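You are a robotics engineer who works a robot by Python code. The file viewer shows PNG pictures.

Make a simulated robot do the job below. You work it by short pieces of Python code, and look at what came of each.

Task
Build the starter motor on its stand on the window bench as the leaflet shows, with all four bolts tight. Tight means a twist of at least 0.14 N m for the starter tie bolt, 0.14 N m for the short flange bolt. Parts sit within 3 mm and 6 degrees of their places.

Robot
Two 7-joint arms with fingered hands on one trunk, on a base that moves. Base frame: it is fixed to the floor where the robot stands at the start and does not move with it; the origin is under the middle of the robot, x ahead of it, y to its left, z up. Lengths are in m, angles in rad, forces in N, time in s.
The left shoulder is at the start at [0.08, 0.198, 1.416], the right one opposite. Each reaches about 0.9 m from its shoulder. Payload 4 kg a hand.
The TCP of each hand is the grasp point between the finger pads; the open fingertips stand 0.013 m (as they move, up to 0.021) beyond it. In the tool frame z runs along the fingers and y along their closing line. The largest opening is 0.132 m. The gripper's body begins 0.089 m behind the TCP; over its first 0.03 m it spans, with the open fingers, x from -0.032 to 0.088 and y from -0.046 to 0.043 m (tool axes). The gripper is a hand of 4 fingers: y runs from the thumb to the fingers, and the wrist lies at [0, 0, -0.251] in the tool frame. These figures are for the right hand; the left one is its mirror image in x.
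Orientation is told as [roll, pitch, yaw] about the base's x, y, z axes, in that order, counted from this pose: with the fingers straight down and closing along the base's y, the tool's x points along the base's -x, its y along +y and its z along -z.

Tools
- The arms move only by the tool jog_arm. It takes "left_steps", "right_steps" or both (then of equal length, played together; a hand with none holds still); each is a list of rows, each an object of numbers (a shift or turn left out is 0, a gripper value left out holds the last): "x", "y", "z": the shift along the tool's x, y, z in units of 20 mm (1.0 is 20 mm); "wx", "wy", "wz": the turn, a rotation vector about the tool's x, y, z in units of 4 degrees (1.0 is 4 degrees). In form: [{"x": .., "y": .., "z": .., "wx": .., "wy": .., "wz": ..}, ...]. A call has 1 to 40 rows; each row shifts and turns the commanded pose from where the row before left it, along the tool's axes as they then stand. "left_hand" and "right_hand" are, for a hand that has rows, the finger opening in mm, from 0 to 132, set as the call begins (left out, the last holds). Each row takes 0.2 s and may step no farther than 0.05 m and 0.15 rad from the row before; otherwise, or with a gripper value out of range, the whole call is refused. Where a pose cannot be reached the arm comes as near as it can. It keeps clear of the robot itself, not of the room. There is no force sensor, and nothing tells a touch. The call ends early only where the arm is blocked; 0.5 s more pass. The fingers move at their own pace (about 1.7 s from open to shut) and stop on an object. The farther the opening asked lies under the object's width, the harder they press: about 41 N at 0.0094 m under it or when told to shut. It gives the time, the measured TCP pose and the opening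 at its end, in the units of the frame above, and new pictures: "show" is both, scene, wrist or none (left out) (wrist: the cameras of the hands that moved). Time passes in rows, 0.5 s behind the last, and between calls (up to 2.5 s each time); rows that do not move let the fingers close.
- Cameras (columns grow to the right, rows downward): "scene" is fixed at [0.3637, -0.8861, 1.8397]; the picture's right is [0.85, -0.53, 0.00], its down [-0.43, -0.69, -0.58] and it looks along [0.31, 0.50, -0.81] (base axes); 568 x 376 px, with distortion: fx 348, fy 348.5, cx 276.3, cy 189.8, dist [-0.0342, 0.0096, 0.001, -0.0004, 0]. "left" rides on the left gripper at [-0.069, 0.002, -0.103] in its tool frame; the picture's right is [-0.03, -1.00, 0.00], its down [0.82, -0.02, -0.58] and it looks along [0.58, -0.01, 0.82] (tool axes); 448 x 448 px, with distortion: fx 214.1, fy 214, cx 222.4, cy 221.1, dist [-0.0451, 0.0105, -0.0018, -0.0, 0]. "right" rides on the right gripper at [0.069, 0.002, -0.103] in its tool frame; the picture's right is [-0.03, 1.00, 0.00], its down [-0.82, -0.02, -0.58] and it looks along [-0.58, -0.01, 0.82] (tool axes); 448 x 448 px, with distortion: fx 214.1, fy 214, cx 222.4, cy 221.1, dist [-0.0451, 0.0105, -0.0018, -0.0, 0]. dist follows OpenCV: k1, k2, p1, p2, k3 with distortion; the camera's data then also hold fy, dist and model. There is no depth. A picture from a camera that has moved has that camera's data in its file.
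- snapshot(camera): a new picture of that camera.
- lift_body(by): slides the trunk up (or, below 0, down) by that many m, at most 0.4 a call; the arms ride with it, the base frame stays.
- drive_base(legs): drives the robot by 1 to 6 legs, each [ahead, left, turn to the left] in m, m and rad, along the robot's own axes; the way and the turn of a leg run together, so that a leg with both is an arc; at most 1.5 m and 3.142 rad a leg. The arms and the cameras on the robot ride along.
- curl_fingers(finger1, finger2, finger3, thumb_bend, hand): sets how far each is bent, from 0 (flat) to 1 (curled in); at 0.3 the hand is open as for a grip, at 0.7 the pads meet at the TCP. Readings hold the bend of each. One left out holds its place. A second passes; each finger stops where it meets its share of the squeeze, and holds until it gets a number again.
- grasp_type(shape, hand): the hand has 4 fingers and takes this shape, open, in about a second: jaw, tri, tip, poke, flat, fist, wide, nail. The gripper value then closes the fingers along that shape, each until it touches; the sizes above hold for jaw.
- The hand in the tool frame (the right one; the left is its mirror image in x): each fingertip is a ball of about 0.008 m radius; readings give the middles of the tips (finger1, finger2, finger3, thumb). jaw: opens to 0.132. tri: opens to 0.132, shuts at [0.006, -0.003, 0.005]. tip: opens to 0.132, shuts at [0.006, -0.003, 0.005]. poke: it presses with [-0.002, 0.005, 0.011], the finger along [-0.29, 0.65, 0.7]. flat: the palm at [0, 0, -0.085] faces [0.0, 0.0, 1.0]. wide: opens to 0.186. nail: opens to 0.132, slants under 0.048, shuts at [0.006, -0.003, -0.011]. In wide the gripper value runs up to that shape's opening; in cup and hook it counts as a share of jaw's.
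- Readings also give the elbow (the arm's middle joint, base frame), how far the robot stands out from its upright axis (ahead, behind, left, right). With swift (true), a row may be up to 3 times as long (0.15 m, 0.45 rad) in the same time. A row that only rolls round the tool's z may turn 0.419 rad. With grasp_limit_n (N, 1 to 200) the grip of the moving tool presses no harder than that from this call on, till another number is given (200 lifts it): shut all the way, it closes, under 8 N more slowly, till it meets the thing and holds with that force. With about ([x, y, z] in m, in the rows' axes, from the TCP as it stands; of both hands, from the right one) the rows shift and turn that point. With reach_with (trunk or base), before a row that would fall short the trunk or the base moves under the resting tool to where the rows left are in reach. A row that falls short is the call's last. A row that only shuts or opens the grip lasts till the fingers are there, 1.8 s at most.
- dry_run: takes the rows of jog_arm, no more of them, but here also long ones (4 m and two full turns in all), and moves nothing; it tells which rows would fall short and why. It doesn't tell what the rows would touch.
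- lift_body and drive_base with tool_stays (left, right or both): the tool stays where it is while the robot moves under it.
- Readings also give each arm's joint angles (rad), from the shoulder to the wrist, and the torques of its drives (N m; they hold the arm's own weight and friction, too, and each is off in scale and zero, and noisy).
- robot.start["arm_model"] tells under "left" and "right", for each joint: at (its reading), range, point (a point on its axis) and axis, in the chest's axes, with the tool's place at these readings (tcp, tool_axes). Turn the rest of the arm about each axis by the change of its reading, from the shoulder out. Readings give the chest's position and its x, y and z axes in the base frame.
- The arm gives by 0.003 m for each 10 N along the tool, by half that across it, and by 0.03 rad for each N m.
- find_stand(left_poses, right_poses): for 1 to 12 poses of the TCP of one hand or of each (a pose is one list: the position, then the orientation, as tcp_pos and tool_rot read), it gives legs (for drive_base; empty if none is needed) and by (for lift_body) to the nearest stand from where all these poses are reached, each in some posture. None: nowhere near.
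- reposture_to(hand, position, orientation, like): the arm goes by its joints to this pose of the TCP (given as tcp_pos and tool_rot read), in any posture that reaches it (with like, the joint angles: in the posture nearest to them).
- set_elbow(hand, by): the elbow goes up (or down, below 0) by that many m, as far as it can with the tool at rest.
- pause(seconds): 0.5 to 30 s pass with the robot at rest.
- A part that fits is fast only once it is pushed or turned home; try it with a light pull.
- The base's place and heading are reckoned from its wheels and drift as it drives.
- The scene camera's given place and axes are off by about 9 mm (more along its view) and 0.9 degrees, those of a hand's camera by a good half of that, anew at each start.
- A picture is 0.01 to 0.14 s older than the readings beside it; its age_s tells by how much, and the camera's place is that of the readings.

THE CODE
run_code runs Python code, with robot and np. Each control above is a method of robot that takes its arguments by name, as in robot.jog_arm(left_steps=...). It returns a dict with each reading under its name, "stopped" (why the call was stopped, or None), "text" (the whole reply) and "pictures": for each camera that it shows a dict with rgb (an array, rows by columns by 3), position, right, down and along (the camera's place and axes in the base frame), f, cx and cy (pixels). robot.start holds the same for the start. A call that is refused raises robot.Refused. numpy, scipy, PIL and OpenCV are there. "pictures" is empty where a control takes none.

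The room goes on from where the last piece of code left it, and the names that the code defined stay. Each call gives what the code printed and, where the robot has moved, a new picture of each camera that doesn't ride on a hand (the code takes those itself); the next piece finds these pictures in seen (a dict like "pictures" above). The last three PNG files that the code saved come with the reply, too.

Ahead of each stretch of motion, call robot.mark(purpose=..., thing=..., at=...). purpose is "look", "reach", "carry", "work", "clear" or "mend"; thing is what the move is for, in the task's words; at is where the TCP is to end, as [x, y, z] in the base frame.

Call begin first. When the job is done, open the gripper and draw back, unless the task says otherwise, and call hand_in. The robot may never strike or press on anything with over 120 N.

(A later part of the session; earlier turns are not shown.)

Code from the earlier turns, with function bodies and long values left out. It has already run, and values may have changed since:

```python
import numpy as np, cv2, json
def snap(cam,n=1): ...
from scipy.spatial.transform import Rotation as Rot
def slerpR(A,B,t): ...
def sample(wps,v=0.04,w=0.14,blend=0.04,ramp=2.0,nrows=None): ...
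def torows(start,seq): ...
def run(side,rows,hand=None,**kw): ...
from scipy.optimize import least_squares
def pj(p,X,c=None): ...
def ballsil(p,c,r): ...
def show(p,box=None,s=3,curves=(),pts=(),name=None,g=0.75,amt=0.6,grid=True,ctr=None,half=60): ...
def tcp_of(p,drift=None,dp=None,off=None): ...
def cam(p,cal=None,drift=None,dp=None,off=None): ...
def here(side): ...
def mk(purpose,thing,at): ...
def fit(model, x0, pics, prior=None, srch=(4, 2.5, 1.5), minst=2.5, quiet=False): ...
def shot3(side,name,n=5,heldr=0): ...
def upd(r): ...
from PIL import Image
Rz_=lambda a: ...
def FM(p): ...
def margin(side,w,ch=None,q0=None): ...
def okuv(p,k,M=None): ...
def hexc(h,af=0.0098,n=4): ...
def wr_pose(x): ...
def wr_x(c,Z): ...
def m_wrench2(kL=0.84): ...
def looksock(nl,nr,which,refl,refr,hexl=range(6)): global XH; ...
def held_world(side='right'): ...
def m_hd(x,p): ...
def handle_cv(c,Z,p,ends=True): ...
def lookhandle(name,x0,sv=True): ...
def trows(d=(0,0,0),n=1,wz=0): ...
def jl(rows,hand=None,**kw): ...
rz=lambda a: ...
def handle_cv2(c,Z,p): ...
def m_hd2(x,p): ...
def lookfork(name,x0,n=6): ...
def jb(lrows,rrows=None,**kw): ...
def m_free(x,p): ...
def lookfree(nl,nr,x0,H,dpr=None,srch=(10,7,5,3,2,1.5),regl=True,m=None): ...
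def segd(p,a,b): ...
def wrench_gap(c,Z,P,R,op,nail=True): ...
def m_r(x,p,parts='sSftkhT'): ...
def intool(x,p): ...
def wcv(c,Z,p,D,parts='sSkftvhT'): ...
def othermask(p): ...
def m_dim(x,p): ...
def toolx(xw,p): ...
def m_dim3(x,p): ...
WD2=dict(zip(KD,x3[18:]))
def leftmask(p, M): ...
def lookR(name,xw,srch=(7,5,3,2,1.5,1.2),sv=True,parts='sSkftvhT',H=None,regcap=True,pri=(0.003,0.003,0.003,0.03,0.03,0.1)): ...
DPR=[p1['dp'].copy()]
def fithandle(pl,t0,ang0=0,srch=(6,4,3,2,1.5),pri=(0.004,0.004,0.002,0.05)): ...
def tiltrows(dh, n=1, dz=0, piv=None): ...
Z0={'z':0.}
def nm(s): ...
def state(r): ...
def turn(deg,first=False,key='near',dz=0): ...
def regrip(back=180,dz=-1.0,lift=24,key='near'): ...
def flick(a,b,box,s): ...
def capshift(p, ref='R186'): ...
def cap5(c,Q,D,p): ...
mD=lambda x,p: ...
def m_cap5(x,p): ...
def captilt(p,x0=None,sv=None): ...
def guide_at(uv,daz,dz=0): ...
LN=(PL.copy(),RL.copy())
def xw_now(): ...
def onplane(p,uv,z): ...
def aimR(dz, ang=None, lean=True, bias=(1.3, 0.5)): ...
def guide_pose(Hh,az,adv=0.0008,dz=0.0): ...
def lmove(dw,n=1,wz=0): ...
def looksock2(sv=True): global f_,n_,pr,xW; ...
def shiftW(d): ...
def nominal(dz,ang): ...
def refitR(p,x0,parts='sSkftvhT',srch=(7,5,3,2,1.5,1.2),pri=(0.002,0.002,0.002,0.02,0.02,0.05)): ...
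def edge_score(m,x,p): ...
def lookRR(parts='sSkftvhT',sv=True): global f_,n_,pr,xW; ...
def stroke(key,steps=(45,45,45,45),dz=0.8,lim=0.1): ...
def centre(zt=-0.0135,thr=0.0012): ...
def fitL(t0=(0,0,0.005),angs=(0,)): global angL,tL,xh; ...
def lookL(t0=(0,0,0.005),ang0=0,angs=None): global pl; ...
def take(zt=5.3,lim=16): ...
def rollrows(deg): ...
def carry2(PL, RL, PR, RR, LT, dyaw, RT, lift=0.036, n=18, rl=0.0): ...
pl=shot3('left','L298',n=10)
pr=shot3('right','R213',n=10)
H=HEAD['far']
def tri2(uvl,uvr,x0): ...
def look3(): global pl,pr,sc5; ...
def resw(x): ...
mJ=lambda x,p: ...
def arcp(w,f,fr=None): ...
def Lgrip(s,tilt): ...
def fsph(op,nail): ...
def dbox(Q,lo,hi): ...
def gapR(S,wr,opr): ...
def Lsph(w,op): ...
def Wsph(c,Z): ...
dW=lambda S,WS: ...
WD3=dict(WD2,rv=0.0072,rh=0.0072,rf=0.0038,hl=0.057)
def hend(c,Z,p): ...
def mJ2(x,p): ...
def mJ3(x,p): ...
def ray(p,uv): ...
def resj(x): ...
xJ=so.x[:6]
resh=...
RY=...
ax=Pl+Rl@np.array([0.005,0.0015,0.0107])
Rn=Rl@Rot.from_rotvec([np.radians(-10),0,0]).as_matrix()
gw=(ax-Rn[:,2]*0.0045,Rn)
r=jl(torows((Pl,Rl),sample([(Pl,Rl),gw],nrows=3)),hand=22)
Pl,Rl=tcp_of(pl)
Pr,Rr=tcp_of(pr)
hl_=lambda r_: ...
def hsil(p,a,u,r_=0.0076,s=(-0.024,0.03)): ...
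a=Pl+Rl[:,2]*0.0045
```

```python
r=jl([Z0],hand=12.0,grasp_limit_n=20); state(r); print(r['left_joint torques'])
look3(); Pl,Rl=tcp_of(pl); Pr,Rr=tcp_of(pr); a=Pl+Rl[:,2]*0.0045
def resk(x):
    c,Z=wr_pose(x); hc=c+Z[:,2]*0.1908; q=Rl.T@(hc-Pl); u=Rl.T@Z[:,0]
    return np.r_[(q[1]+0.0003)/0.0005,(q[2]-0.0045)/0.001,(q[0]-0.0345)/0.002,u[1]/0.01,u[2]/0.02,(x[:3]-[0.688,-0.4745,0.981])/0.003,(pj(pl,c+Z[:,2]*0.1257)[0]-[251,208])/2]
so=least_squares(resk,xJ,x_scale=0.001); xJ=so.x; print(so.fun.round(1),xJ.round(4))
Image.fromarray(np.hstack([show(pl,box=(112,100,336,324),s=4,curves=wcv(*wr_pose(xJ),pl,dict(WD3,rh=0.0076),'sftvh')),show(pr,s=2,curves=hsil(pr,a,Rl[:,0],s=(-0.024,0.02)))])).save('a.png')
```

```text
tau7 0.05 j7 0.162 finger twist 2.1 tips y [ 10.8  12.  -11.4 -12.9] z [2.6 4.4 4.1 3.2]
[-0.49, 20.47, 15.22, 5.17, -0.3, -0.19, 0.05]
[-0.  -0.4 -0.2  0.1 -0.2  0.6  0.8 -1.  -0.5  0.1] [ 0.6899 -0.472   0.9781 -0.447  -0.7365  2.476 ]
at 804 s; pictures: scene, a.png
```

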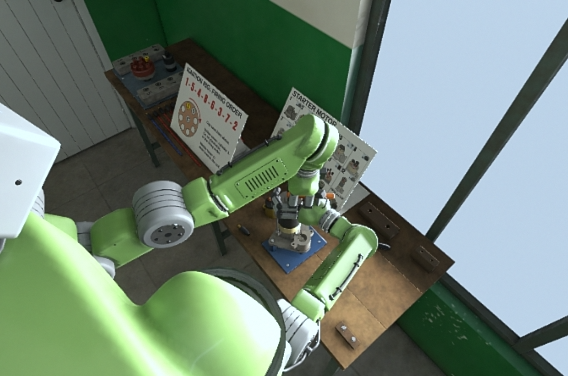

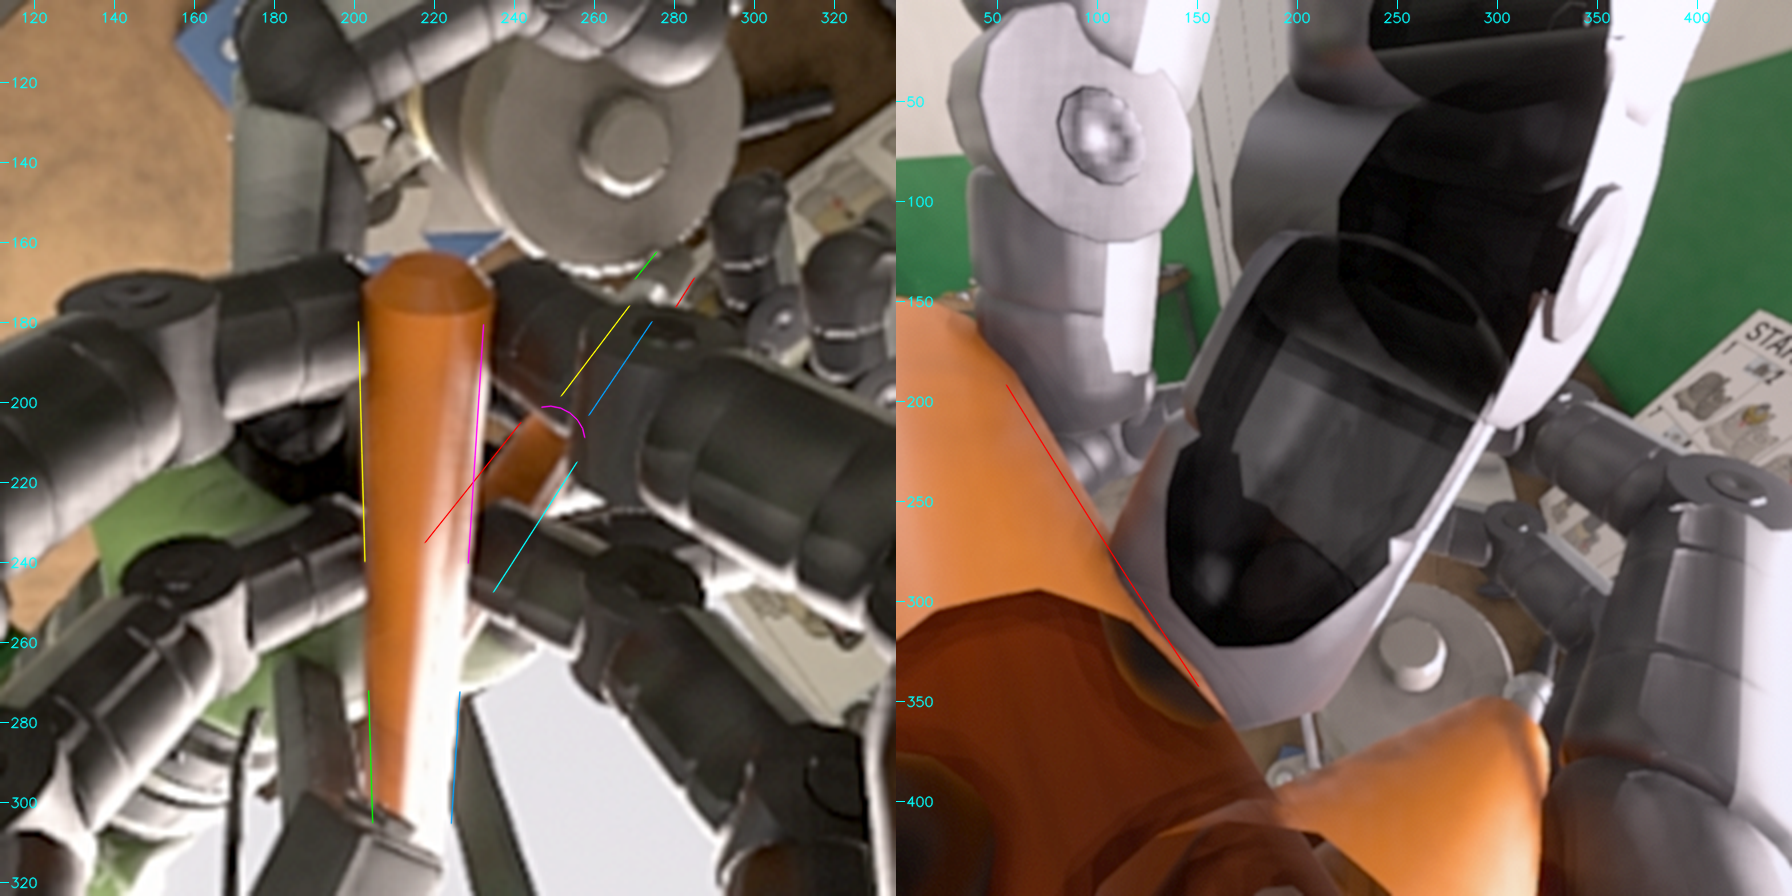

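```python
c,Z=wr_pose(xJ); piv=np.array([0.6892,-0.4738,0.980]); rvU=np.cross(Z[:,2],[0,0,1.]); rvU=rvU/np.linalg.norm(rvU)*np.arccos(Z[2,2]); print(np.degrees(np.linalg.norm(rvU)))
PL,RL=here('left'); P,R=here('right'); dpr=Pr-P
for f in (0.7,0.8,0.9,1.0): print(f,arcp((PL,RL),f)[0].round(3),margin('left',arcp((PL,RL),f)))
def wr_at(f):
    Q=Rot.from_rotvec(rvU*f).as_matrix(); return piv+Q@(c-piv),Q@Z
def pinch_pose(c_,Z_,az,h=0.1165,zoff=0.0107,back=0):
    xa=Z_[:,2]; za=np.array([np.cos(np.radians(az)),np.sin(np.radians(az)),0]); za=za-xa*(za@xa); za/=np.linalg.norm(za); Rt=np.c_[xa,np.cross(za,xa),za]
    return (c_+xa*h+za*(zoff-back),Rt)
FE=0.9; ce,Ze=wr_at(FE); wE=pinch_pose(ce,Ze,97,h=0.112,back=0.012); print(wE[0],margin('right',(wE[0]-dpr,wE[1])))
rel0=Rr.T@(c+Z[:,2]*0.125-Pr); relE=wE[1].T@(ce+Ze[:,2]*0.125-wE[0]); print(rel0,relE)
N=16; ss=lambda t:np.clip(t,0,1)**2*(3-2*np.clip(t,0,1)); LS=[];RS=[]
for i in range(1,N+1):
    f=FE*ss((i-1.0)/(N-1.0)); g_=ss(i/(N*0.55)); Rm=slerpR(Rr,wE[1],ss(i/N)); c_,Z_=wr_at(f)
    rel=rel0+(relE-rel0)*np.array([g_,ss(i/(N*0.7)),g_]); Pm=c_+Z_[:,2]*0.125-Rm@rel
    LS.append(arcp((PL,RL),f)); RS.append((Pm,Rm)); print(i,round(f,2),Pm.round(3),'wrench',gapR(Wsph(c_,Z_),(Pm,Rm),44),'left',gapR(Lsph(LS[-1],12),(Pm,Rm),44))
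lr=torows((PL,RL),LS); rr=torows((Pr,Rr),RS); print(robot.dry_run(left_steps=lr,right_steps=rr)['text'].split('\n')[0])
```

```text
37.39838721851093
0.7 [ 0.644 -0.483  1.169] (np.float64(0.142), array([-0.39,  0.87,  0.8 ,  0.18,  2.18,  2.72, -0.22]), np.float64(0.0))
0.8 [ 0.65  -0.473  1.171] (np.float64(0.14), array([-0.35,  0.99,  0.64,  0.17,  2.22,  2.72, -0.25]), np.float64(0.0))
0.9 [ 0.657 -0.462  1.172] (np.float64(0.157), array([-0.31,  1.14,  0.42,  0.19,  2.28,  2.71, -0.27]), np.float64(0.0))
1.0 [ 0.663 -0.451  1.172] (np.float64(0.233), array([-0.28,  1.42, -0.01,  0.27,  2.39,  2.63, -0.24]), np.float64(0.0))
[ 0.6856 -0.4807  1.0891] (np.float64(0.662), array([ 0.24,  0.32,  0.21,  0.97,  2.2 , -1.82,  0.46]), np.float64(0.0))
[-0.0079  0.0281 -0.0719] [0.013  0.     0.0013]
1 0.0 [ 0.612 -0.473  1.086] wrench [ 4.8 -7.  -1.3] left [6.4 3.4 6.7]
2 0.01 [ 0.615 -0.479  1.084] wrench [ 3.2 -2.7  3.8] left [6.4 5.9 9.4]
3 0.04 [ 0.621 -0.487  1.083] wrench [ 0.3  8.4 10.4] left [11.1 12.1 14.7]
4 0.09 [ 0.628 -0.495  1.081] wrench [ 0.9 14.8  3.6] left [20.  24.  20.6]
5 0.16 [ 0.635 -0.503  1.08 ] wrench [ 8.7 20.1 -4.2] left [30.1 38.  25.2]
6 0.23 [ 0.644 -0.509  1.08 ] wrench [17.5 27.2 -2. ] left [41.5 52.1 31.8]
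7 0.32 [ 0.652 -0.513  1.08 ] wrench [27.6 36.7  7. ] left [53.4 65.1 38. ]
8 0.41 [ 0.66  -0.513  1.081] wrench [36.  44.8 12.1] left [63.1 75.2 41. ]
9 0.49 [ 0.666 -0.508  1.083] wrench [40.5 49.4 15.2] left [68.9 80.7 43.6]
10 0.58 [ 0.672 -0.502  1.085] wrench [43.6 52.5 16.7] left [72.9 84.3 45.6]
11 0.67 [ 0.676 -0.497  1.086] wrench [46.9 55.2 16.4] left [76.3 87.5 47.5]
12 0.74 [ 0.679 -0.491  1.088] wrench [50.1 57.6 16.8] left [79.4 90.4 49.1]
13 0.81 [ 0.682 -0.487  1.088] wrench [53.  59.7 17.1] left [82.2 92.8 50.4]
14 0.86 [ 0.684 -0.484  1.089] wrench [55.2 61.2 17.3] left [84.3 94.7 51.4]
15 0.89 [ 0.685 -0.481  1.089] wrench [56.7 62.2 17.4] left [85.7 95.9 52.1]
16 0.9 [ 0.686 -0.481  1.089] wrench [57.2 62.5 17.4] left [86.2 96.3 52.3]
every row is in reach
at 804 s; pictures: scene
```

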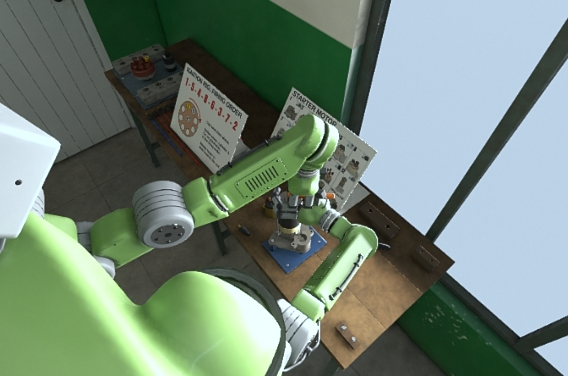

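```python
FE=0.97; ce,Ze=wr_at(FE); wE=pinch_pose(ce,Ze,97,h=0.112,back=0.0); relE=wE[1].T@(ce+Ze[:,2]*0.125-wE[0]); print(relE)
N=16; LS=[];RS=[];FS=[]
for i in range(1,N+1):
    f=FE*ss((i-1.5)/(N-1.5)); Rm=slerpR(Rr,wE[1],ss(i/N)); c_,Z_=wr_at(f)
    k=np.array([ss((i-4)/9),ss((i-0.5)/8),0.55*ss(i/5.5)+0.45*ss((i-6)/10)]); rel=rel0+(relE-rel0)*k; rel[0]-=0.004*np.sin(np.pi*min(i/8,1)); Pm=c_+Z_[:,2]*0.125-Rm@rel
    LS.append(arcp((PL,RL),f)); RS.append((Pm,Rm)); FS.append(f); print(i,round(f,2),Pm.round(3),(rel*1000).round(),'wrench',gapR(Wsph(c_,Z_),(Pm,Rm),44),'left',gapR(Lsph(LS[-1],12),(Pm,Rm),44))
lr=torows((PL,RL),LS); rr=torows((Pr,Rr),RS); print(robot.dry_run(left_steps=lr,right_steps=rr)['text'].split('\n')[0])
```

```text
[ 0.013   0.     -0.0107]
1 0.0 [ 0.612 -0.474  1.088] [ -9.  28. -69.] wrench [ 7.1 -7.  -1. ] left [7.5 1.1 4.5]
2 0.0 [ 0.615 -0.48   1.09 ] [-11.  26. -62.] wrench [ 9.  -5.   4.6] left [ 9.9 -0.1  3.9]
3 0.03 [ 0.622 -0.487  1.091] [-12.  22. -53.] wrench [10.   0.1 10.1] left [14.3  3.2  4.9]
4 0.08 [ 0.629 -0.492  1.094] [-12.  17. -44.] wrench [9.9 1.  7.9] left [20.9 10.2  7. ]
5 0.14 [ 0.638 -0.492  1.095] [-11.  11. -39.] wrench [8.  3.8 8.6] left [27.2 17.5  8.1]
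6 0.22 [ 0.646 -0.488  1.096] [ -8.   7. -38.] wrench [ 3.7  8.5 12.6] left [31.1 23.6 12.8]
7 0.31 [ 0.653 -0.482  1.095] [ -4.   3. -37.] wrench [-0.8 14.5 16.9] left [34.2 30.7 19.4]
8 0.41 [ 0.66  -0.478  1.093] [  1.   0. -35.] wrench [ 1.2 21.3 17.4] left [36.8 39.1 26.9]
9 0.51 [ 0.665 -0.474  1.093] [  4.   0. -32.] wrench [ 7.4 26.6 17. ] left [39.8 47.4 32.5]
10 0.61 [ 0.669 -0.471  1.091] [  8.   0. -29.] wrench [14.7 32.4 16.4] left [45.  56.  37.8]
11 0.7 [ 0.674 -0.469  1.09 ] [ 10.   0. -24.] wrench [22.2 38.4 16.2] left [51.5 64.3 40.8]
12 0.79 [ 0.678 -0.467  1.089] [ 12.   0. -20.] wrench [29.5 43.8 16.2] left [58.4 71.7 43.3]
13 0.86 [ 0.681 -0.466  1.089] [ 13.   0. -17.] wrench [36.  48.  15.4] left [64.7 77.6 45.1]
14 0.92 [ 0.684 -0.465  1.089] [ 13.   0. -14.] wrench [41.3 51.2 15. ] left [69.8 82.  46.3]
15 0.96 [ 0.686 -0.465  1.089] [ 13.   0. -11.] wrench [44.8 53.4 15. ] left [73.3 85.  47.3]
16 0.97 [ 0.687 -0.465  1.089] [ 13.   0. -11.] wrench [46.1 54.2 15. ] left [74.6 86.1 47.7]
every row is in reach
at 804 s; pictures: scene
```

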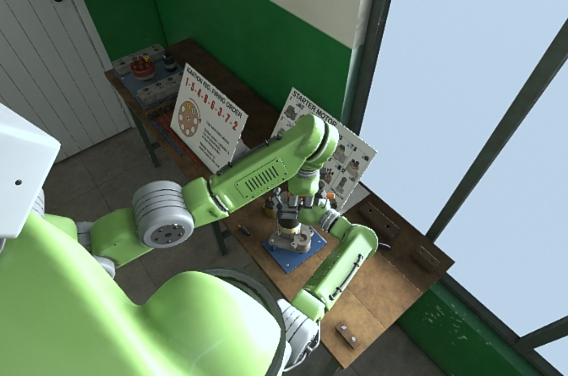

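```python
LS=[];RS=[];FS=[];G=[]
for i in range(1,N+1):
    f=FE*ss((i-1.5)/(N-1.5)); Rm=slerpR(Rr,wE[1],ss(i/N)); c_,Z_=wr_at(f)
    k=np.array([ss((i-3)/10),ss((i-0.5)/7),0.7*ss(i/7)+0.3*ss((i-7)/9)]); rel=rel0+(relE-rel0)*k; Pm=c_+Z_[:,2]*0.125-Rm@rel
    LS.append(arcp((PL,RL),f)); RS.append((Pm,Rm)); FS.append(f); G.append(np.r_[gapR(Wsph(c_,Z_),(Pm,Rm),44),gapR(Lsph(LS[-1],12),(Pm,Rm),44)])
print(np.array(G)[:10])
assert np.array(G)[2:].min()>1.5
lr=torows((PL,RL),LS); rr=torows((Pr,Rr),RS)
mk('mend','wrench',LS[-1][0])
r=jb(lr[:7],rr[:7],right_hand=44); state(r); print(r['left_joint torques'],r['right_joint torques'])
look3(); c_,Z_=wr_at(FS[6]); print(np.array(here('left')[0])-LS[6][0])
Image.fromarray(np.hstack([show(pl,box=(112,100,336,324),s=4,curves=wcv(c_,Z_,pl,dict(WD3,rh=0.0076),'sftvh')),show(pr,s=2,curves=wcv(c_,Z_,pr,WD2))])).save('a.png')
```

```text
[[ 5.6 -7.  -1.5  6.7  2.6  5.9]
 [ 6.  -5.   4.1  8.9  2.8  6.1]
 [ 6.1  2.7 12.9 14.   4.9  6.8]
 [ 5.2  5.6 13.3 21.9 12.7  9.8]
 [ 2.9  8.9 11.2 30.8 22.3 13. ]
 [ 1.1 13.2 11.3 37.8 31.7 18.4]
 [ 2.6 18.  13.2 41.  39.2 24.2]
 [ 6.6 23.2 14.  41.7 45.5 29.6]
 [12.1 28.8 14.3 44.2 52.5 35. ]
 [18.4 34.5 14.7 48.7 59.9 38.4]]
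Traceback (most recent call last):
  File "code731", line 7, in <module>
    assert np.array(G)[2:].min()>1.5
           ^^^^^^^^^^^^^^^^^^^^^^^^^
AssertionError
at 804 s; pictures: none, as the robot has not moved
```

```python
LS=[];RS=[];FS=[];G=[]
for i in range(1,N+1):
    f=FE*ss((i-1.5)/(N-1.5)); Rm=slerpR(Rr,wE[1],ss(i/N)); c_,Z_=wr_at(f)
    k=np.array([ss((i-3)/11),ss((i-0.3)/6.3),0.8*ss(i/7)+0.2*ss((i-7)/9)]); rel=rel0+(relE-rel0)*k; Pm=c_+Z_[:,2]*0.125-Rm@rel
    LS.append(arcp((PL,RL),f)); RS.append((Pm,Rm)); FS.append(f); G.append(np.r_[gapR(Wsph(c_,Z_),(Pm,Rm),44),gapR(Lsph(LS[-1],12),(Pm,Rm),44)])
print(np.array(G)[:10])
assert np.array(G)[2:].min()>2.5
lr=torows((PL,RL),LS); rr=torows((Pr,Rr),RS)
mk('mend','wrench',LS[-1][0])
r=jb(lr[:7],rr[:7],right_hand=44); state(r); print(r['left_joint torques'],r['right_joint torques'])
look3(); c_,Z_=wr_at(FS[6]); print(np.array(here('left')[0])-LS[6][0])
Image.fromarray(np.hstack([show(pl,box=(112,100,336,324),s=4,curves=wcv(c_,Z_,pl,dict(WD3,rh=0.0076),'sftvh')),show(pr,s=2,curves=wcv(c_,Z_,pr,WD2))])).save('a.png')
```

```text
[[ 5.6 -7.  -0.9  7.1  2.6  5.9]
 [ 6.1 -4.2  6.2 10.4  2.8  5.4]
 [ 6.3  3.8 14.8 17.4  6.1  6.8]
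 [ 5.6  5.5 13.  27.  15.1  9.4]
 [ 3.8  8.6 10.9 36.5 25.3 13.1]
 [ 4.7 12.5 11.8 43.3 35.4 19.1]
 [ 8.4 17.7 12.4 45.1 43.2 24.3]
 [12.1 23.1 12.9 45.7 49.3 29.3]
 [17.  28.8 13.5 48.2 55.8 33.2]
 [22.5 34.6 14.2 52.3 62.4 36.6]]
   tau7 0.08 j7 -0.01 finger twist 2.7 tips y [ 10.8  12.7 -11.4 -12.9] z [2.6 3.3 4.1 3.2]
[-0.03, 21.5, 14.35, 4.73, -0.15, 0.07, 0.08] [-0.31, 12.05, 11.62, 6.14, 1.25, 0.39, 0.06]
[-0.001  -0.0002  0.    ]
at 807 s; pictures: scene, a.png
```

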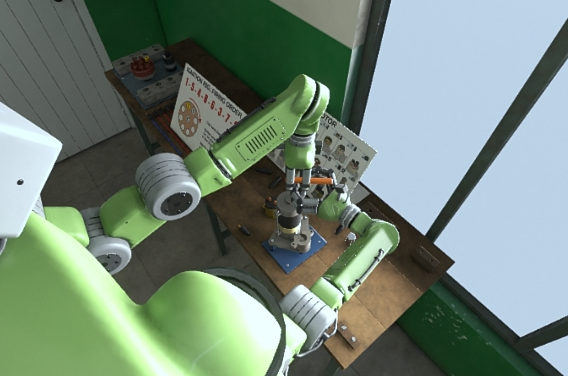

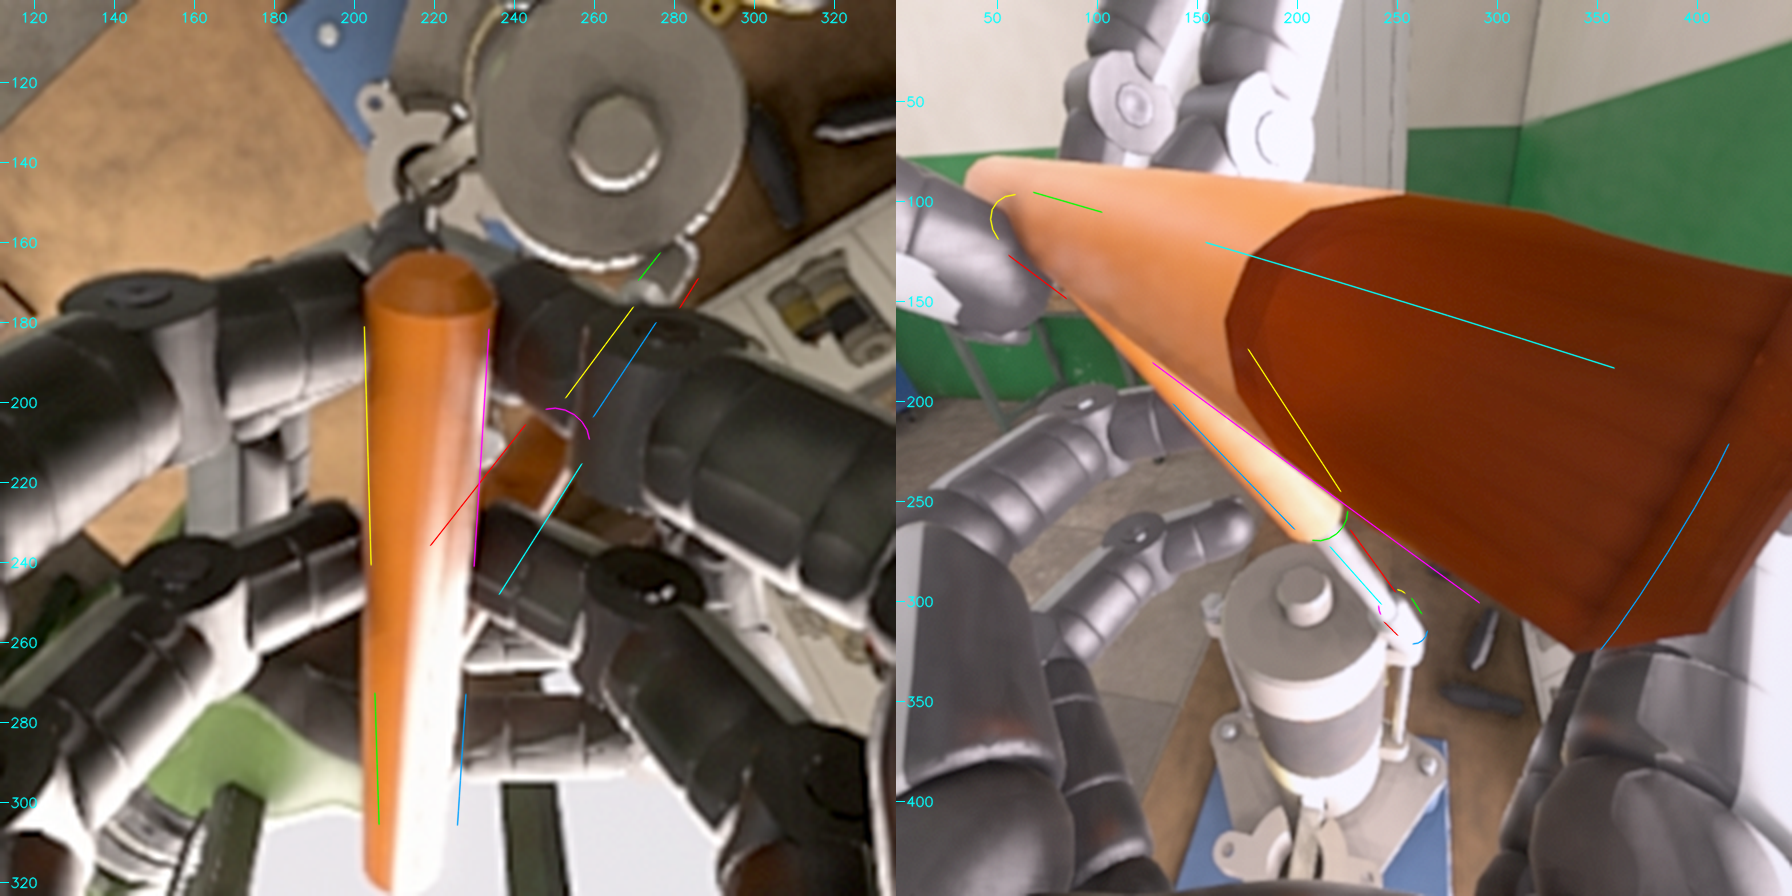

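```python
rr2=[dict(k) for k in rr[7:]]; rr2[0]['z']-=3/20; rr2[-4]['z']+=3/20
r=jb(lr[7:],rr2); state(r); print(r['left_joint torques'],r['right_joint torques'])
look3(); c_,Z_=wr_at(FE); print(np.array(here('left')[0])-LS[-1][0])
xW=wr_x(c_+[0,0,-0.001],Z_); xh=np.r_[c_+Z_[:,2]*0.19,xW[5]]; DPR[0]=np.array([-0.0022,0.0035,0,0,0,0.])
xW,n_,f_,pr=lookR(nm('R'),xW,parts='sSkftv',pri=(0.002,0.002,0.001,0.02,0.02,0.05))
Image.fromarray(np.hstack([show(pl,box=(112,100,336,324),s=4,curves=wcv(c_,Z_,pl,dict(WD3,rh=0.0076),'sftvh')),show(pr,ctr=H[:3]+[0,0,0.008],half=32,s=14,g=0.9,curves=hexc(np.r_[H[:2],0.982,0.13],0.0096))])).save('b.png')
```

```text
tau7 0.08 j7 -0.271 finger twist 2.7 tips y [ 10.8  12.7 -11.4 -12.9] z [2.6 3.3 4.1 3.2]
[0.18, 29.09, 14.21, 5.18, 0.72, 0.59, 0.08] [-0.39, 14.11, 11.72, 5.93, 1.12, 0.39, 0.04]
[-0.0019 -0.0018  0.0002]
R221 tip-head [ -0.9   1.3 -10.3] lean [-0.2 -1.8] angle 141.9 near [ -2.  -12.6] far [ -2.1 -12.1] tcp at 116.9
at 810 s; pictures: scene, a.png, b.png
```

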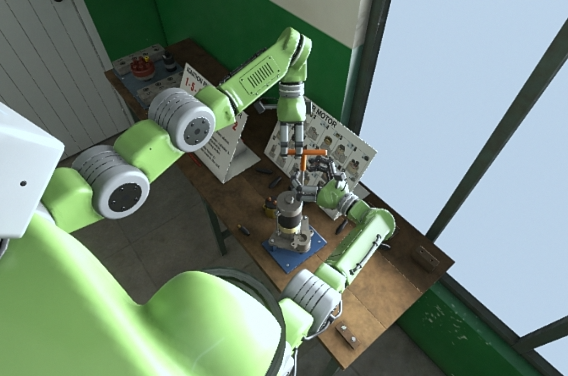

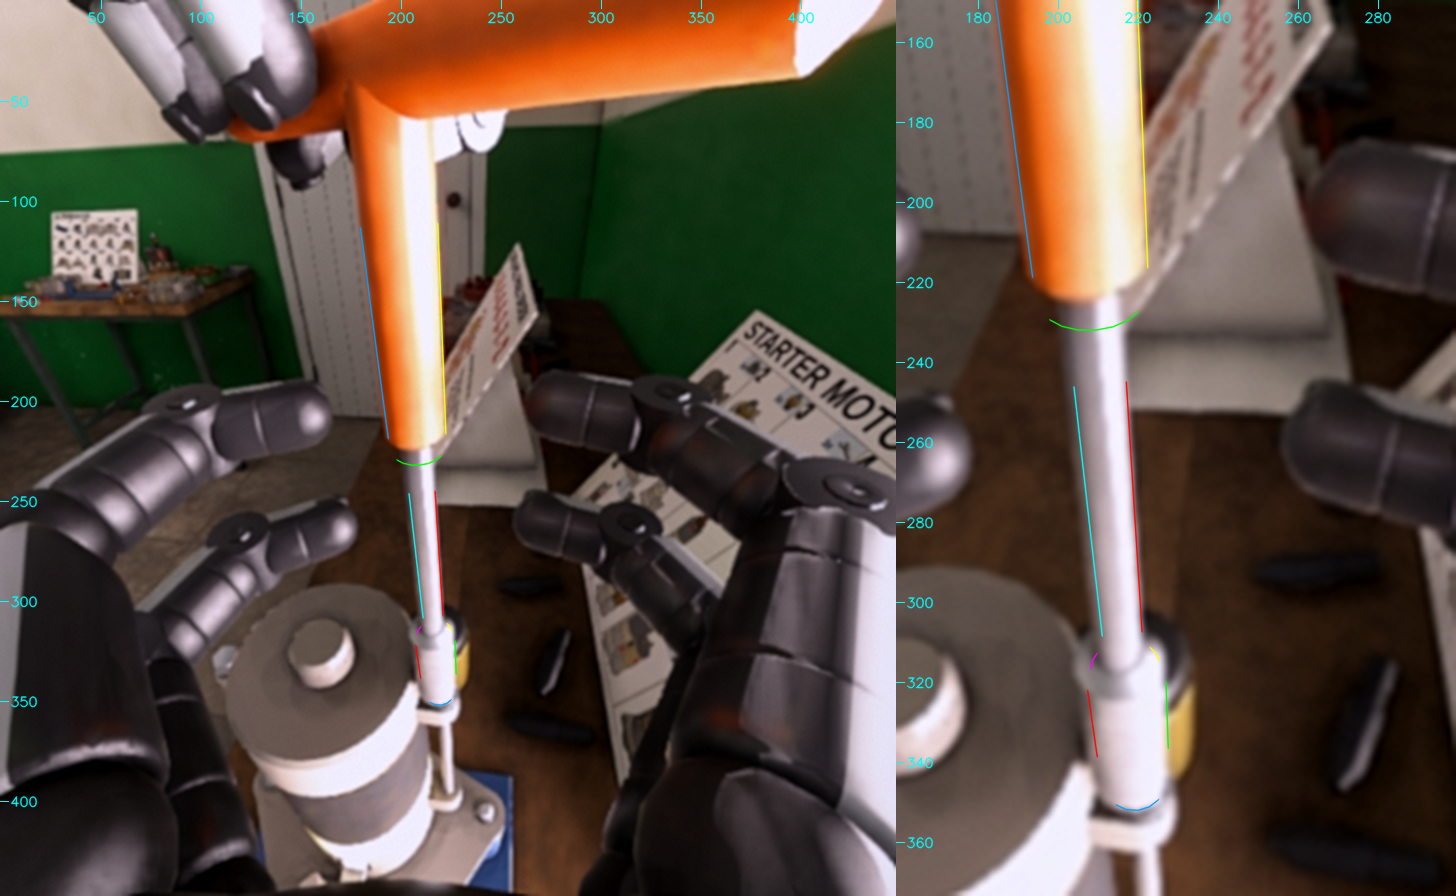

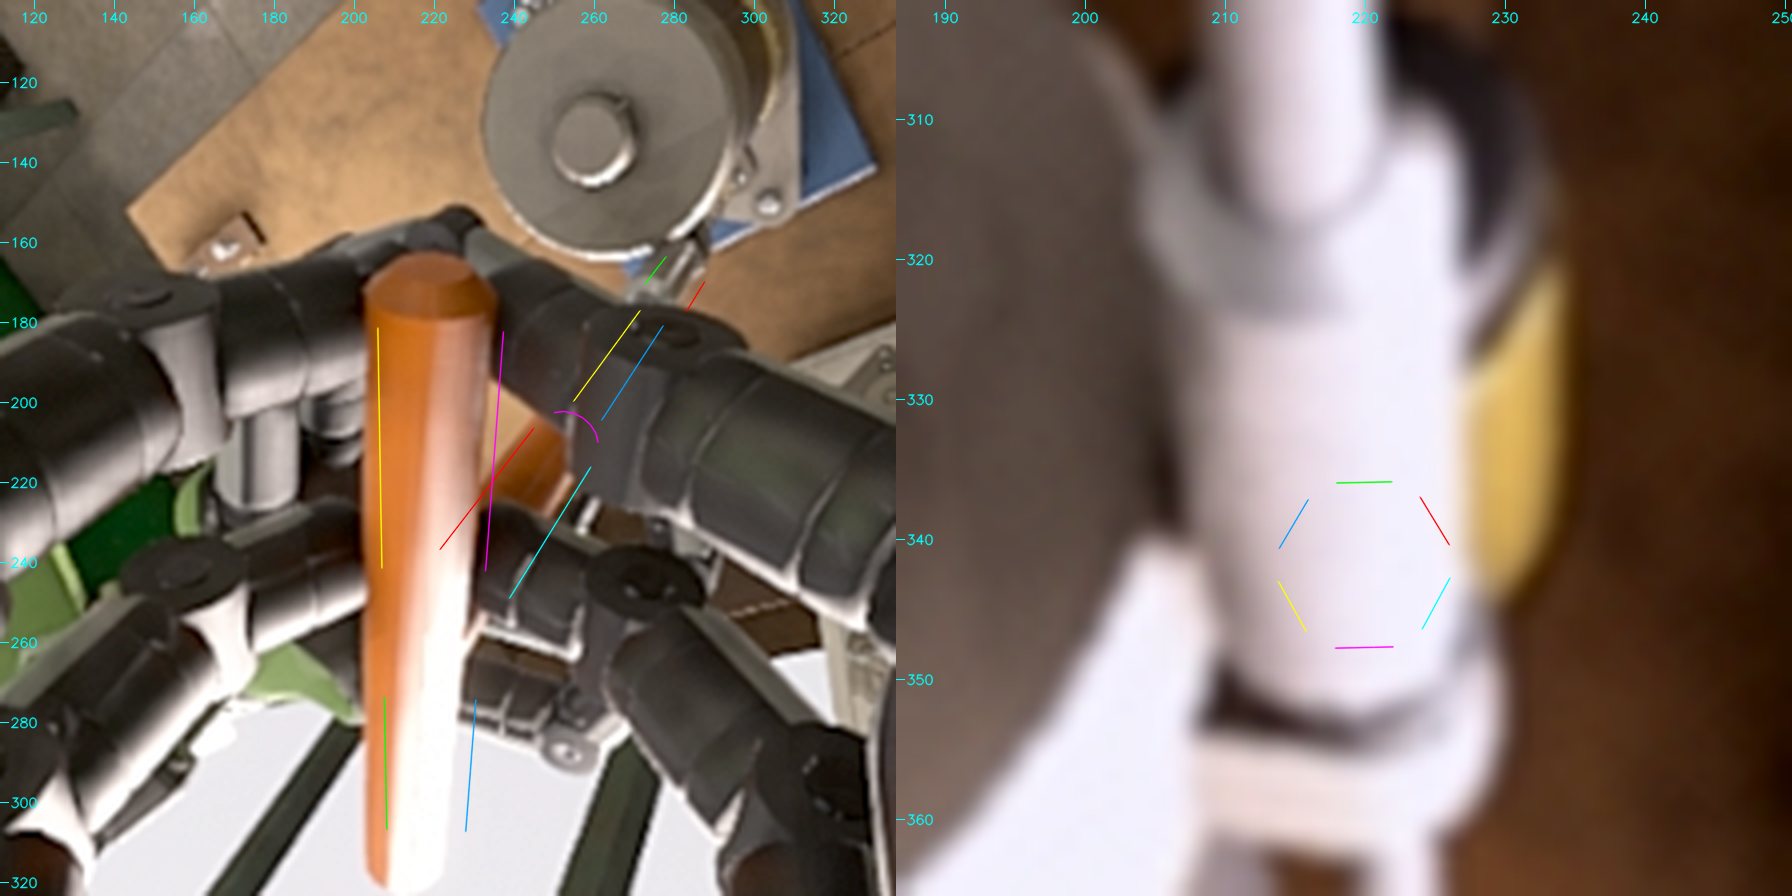

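```python
best=None
for dz in (0.003,0.005,0.007):
  for da in (-0.06,0,0.06):
    x0=xW.copy(); x0[2]+=dz; x0[5]+=da; x0[1]-=0.002
    M=leftmask(pr,FM(pr).copy()); m=lambda x,p:[okuv(p,k,M) for k in wcv(*wr_pose(x),p,WD2,'sSkftvhT')]
    x=fit(m,x0,[pr],prior=(0.002,0.002,0.002,0.02,0.02,0.05),srch=(7,5,3,2,1.5,1.2),quiet=True); s=edge_score(m,x,pr)
    if best is None or s>best[0]: best=(s,x)
xW,n_,f_=refitR(pr,best[1],srch=(1.5,1.2))
```

```text
tip-head [-0.6 -1.2 -4.8] lean [-0.2 -1.3] angle 138.4 near [ -1.9 -13.8] far [ -2.  -13.6] tcp at 111.4
at 810 s; pictures: a.png
```

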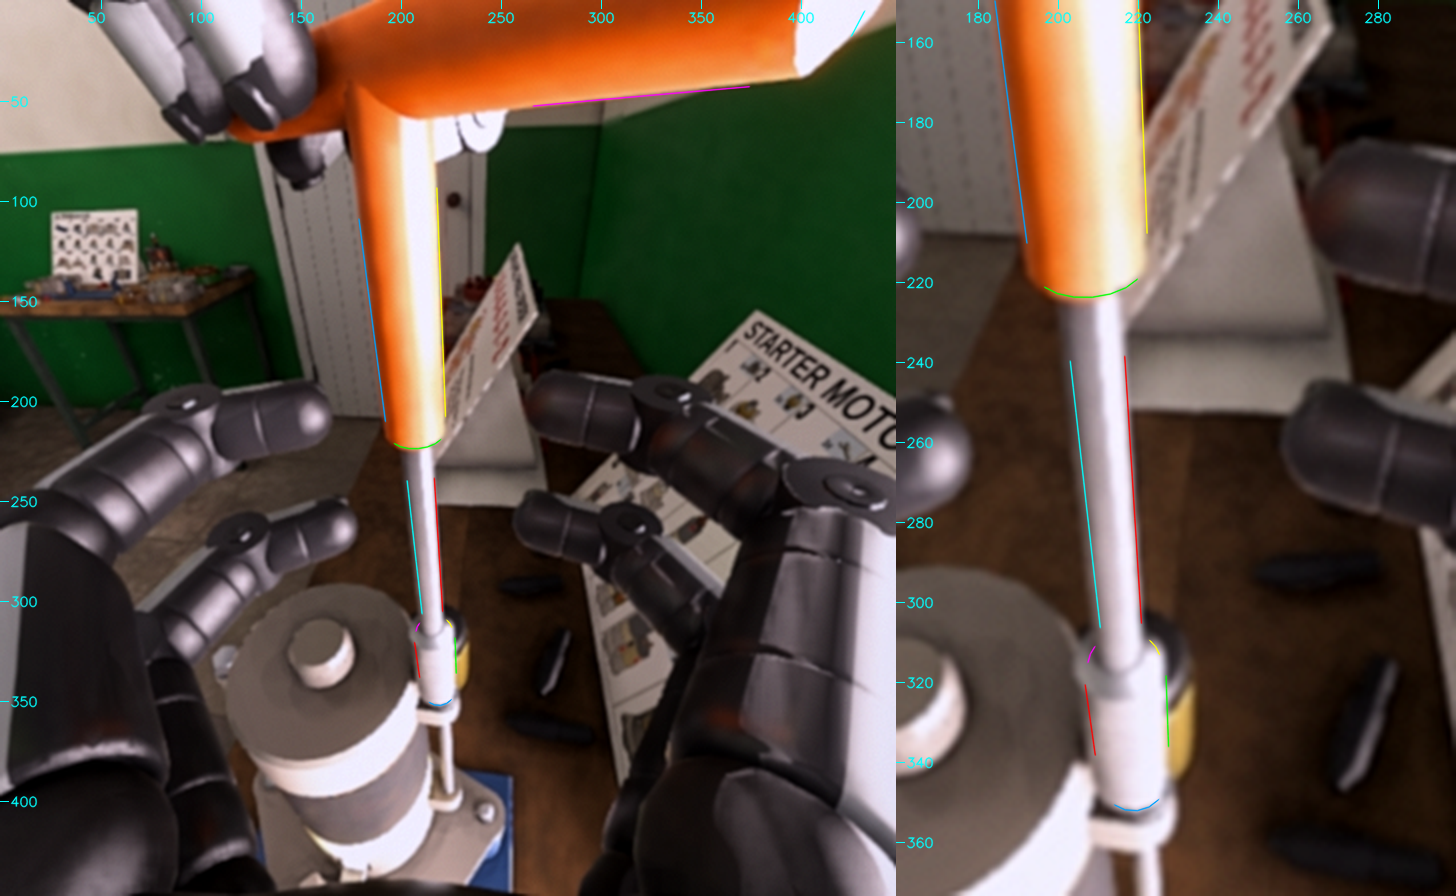

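```python
r=run('right',trows((3,-2,0),2),22,grasp_limit_n=9); r=upd(robot.jog_arm(right_steps=[Z0],right_hand=0,grasp_limit_n=9)); print(r['right_fingertips'],r['right_joint torques'])
xW,n_,f_,pr=lookR(nm('R'),xW,parts='sSkftvhT',pri=(0.002,0.002,0.002,0.02,0.02,0.05))
```

```text
[[0.0183, 0.0116, -0.0123], [-0.0181, 0.0092, -0.0114], [-0.0182, -0.01, -0.0114], [0.0189, -0.0124, -0.0109]] [-0.31, 13.86, 11.67, 5.95, 1.16, 0.38, 0.07]
R222 tip-head [ 1.2 -1.5 -6.2] lean [-0.9 -0.5] angle 138.5 near [  0.3 -13.8] far [  0.6 -14.2] tcp at 114.2
at 812 s; pictures: scene, a.png
```

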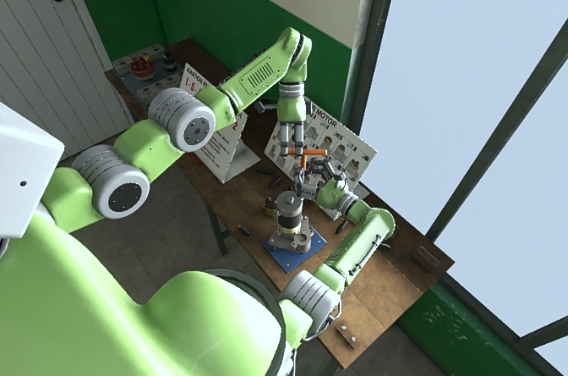

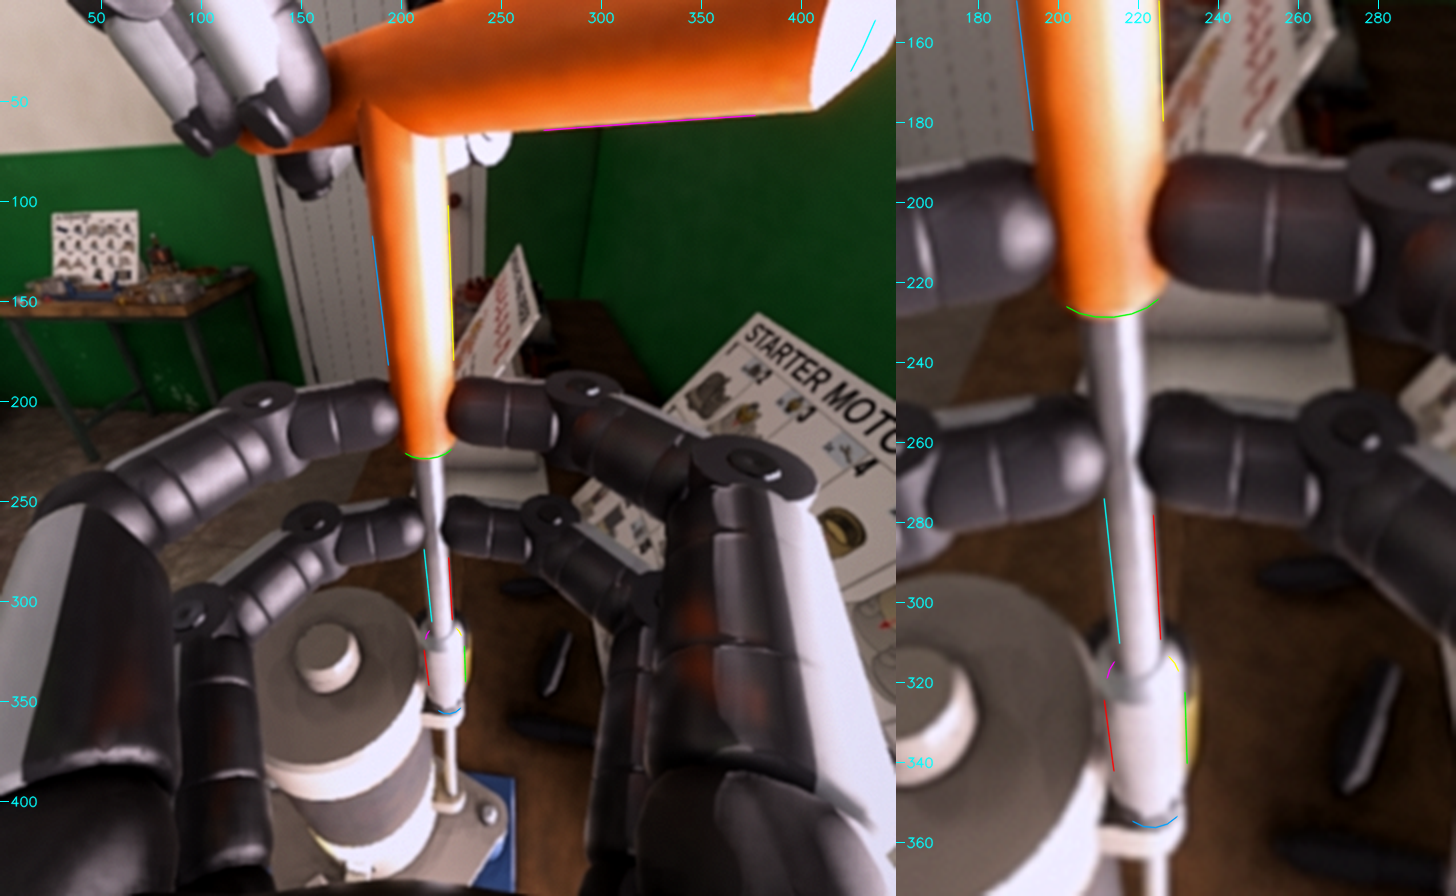

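```python
PL,RL=here('left'); P,R=here('right'); XT=toolx(xW,pr); DPR[0]=pr['dp'].copy()
V=lambda yaw:Rz_(np.radians(yaw))@np.diag([1.,-1,-1])
print(np.degrees(Rot.from_matrix(LN[1].T@V(140.2)).as_rotvec()))
l1=[(PL-RL[:,2]*0.022,RL),(np.array([0.675,-0.462,1.225]),slerpR(RL,V(-30),0.7))]; ls=sample([(PL,RL)]+l1,v=0.015,blend=0.008)
rs=sample([(P,R),(P+[0,0,0.014],R)],nrows=3); lr=[Z0]+torows((PL,RL),ls); rr=[Z0]*(len(lr)-3)+torows((P,R),rs)
c_,Z_=wr_pose(xW); print([dW(Lsph(w_,32),Wsph(c_+[0,0,0.014*max(0,(i-len(ls)+4)/3)],Z_)) for i,w_ in enumerate(ls)])
print(robot.dry_run(left_steps=lr,right_steps=rr)['text'].split('\n')[0])
mk('carry','wrench',P+[0,0,0.014])
r=jb(lr,rr,left_hand=32); print(r['right_fingertips'],r['right_joint torques'])
xW,n_,f_,pr=lookR(nm('R'),xw_now(),parts='sSkftvhT',pri=(0.002,0.002,0.002,0.02,0.02,0.05))
```

```text
[-0.0318  0.374   0.0846]
[np.float64(5.4), np.float64(7.7), np.float64(14.7), np.float64(21.2), np.float64(26.2), np.float64(25.4)]
every row is in reach
[[0.0183, 0.0116, -0.0123], [-0.0181, 0.0093, -0.0118], [-0.0182, -0.01, -0.0114], [0.0189, -0.0124, -0.0109]] [-0.41, 14.35, 12.94, 6.71, 1.63, 0.5, 0.07]
R223 tip-head [ 3.3 -1.1  6.6] lean [-1.5 -0.6] angle 141.9 near [  0.5 -14.1] far [  1.1 -14.5] tcp at 114.2
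at 814 s; pictures: scene, a.png
```

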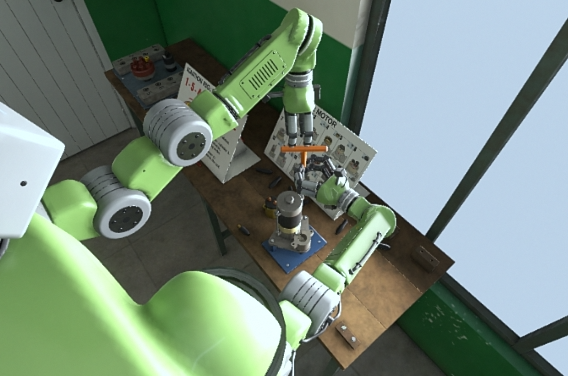

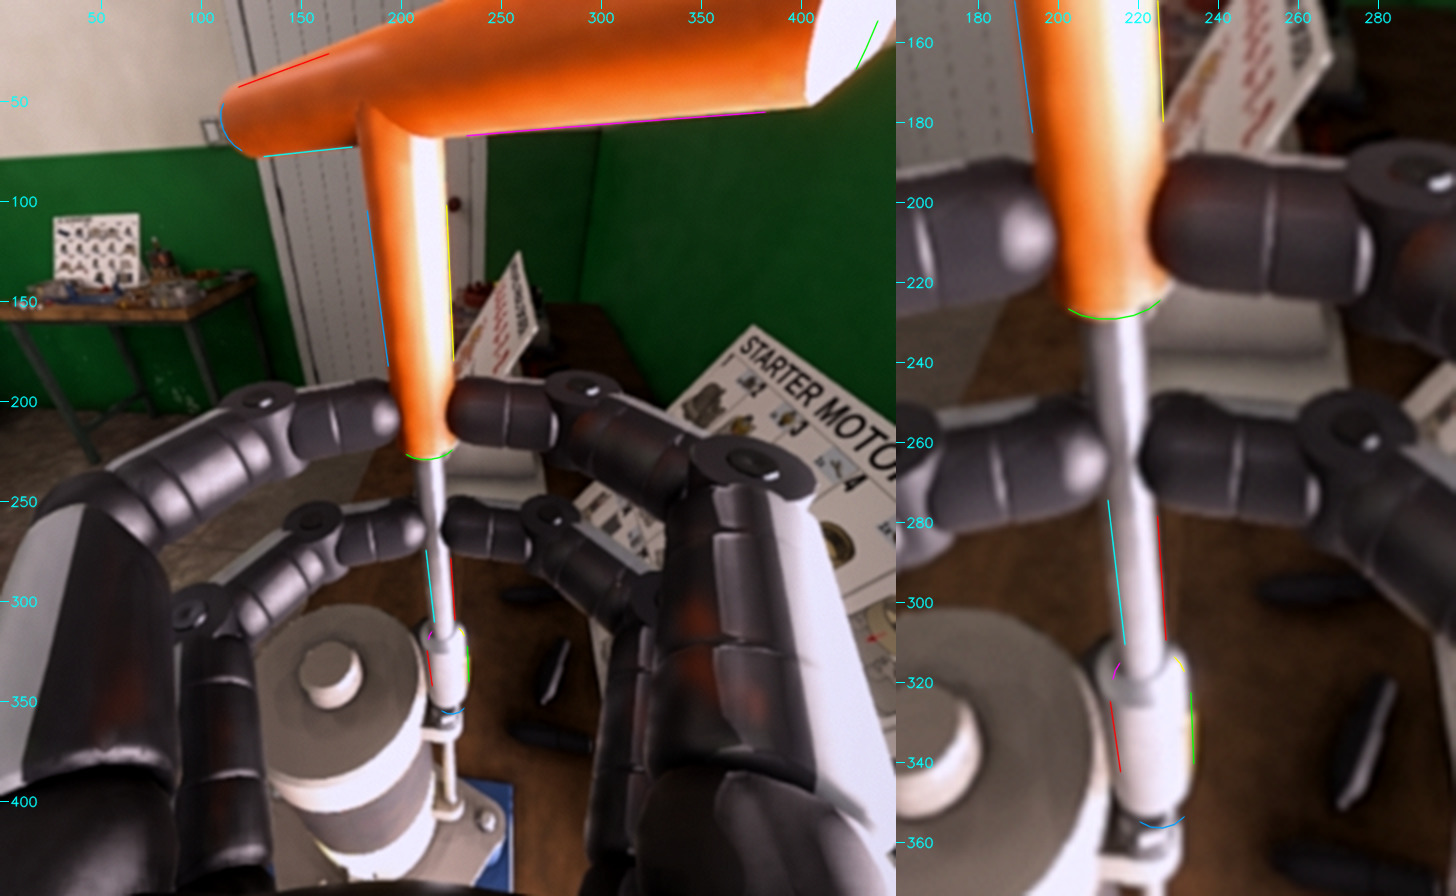

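```python
import time, inspect
n_,f_=lookRR('sSkftv')
ps=snap('scene',3); pl=shot3('left',nm('L'),n=4)
Image.fromarray(np.hstack([show(pl,s=2,g=0.9),cv2.resize(ps['rgb'],None,fx=896/376*0.8,fy=896/376)[:, :1050]])).save('b.png')
```

```text
R224 tip-head [3.1 0.5 5.9] lean [-1.4 -0.9] angle 141.9 near [  0.4 -13.1] far [  1.  -13.3] tcp at 115.0
at 814 s; pictures: a.png, b.png
```

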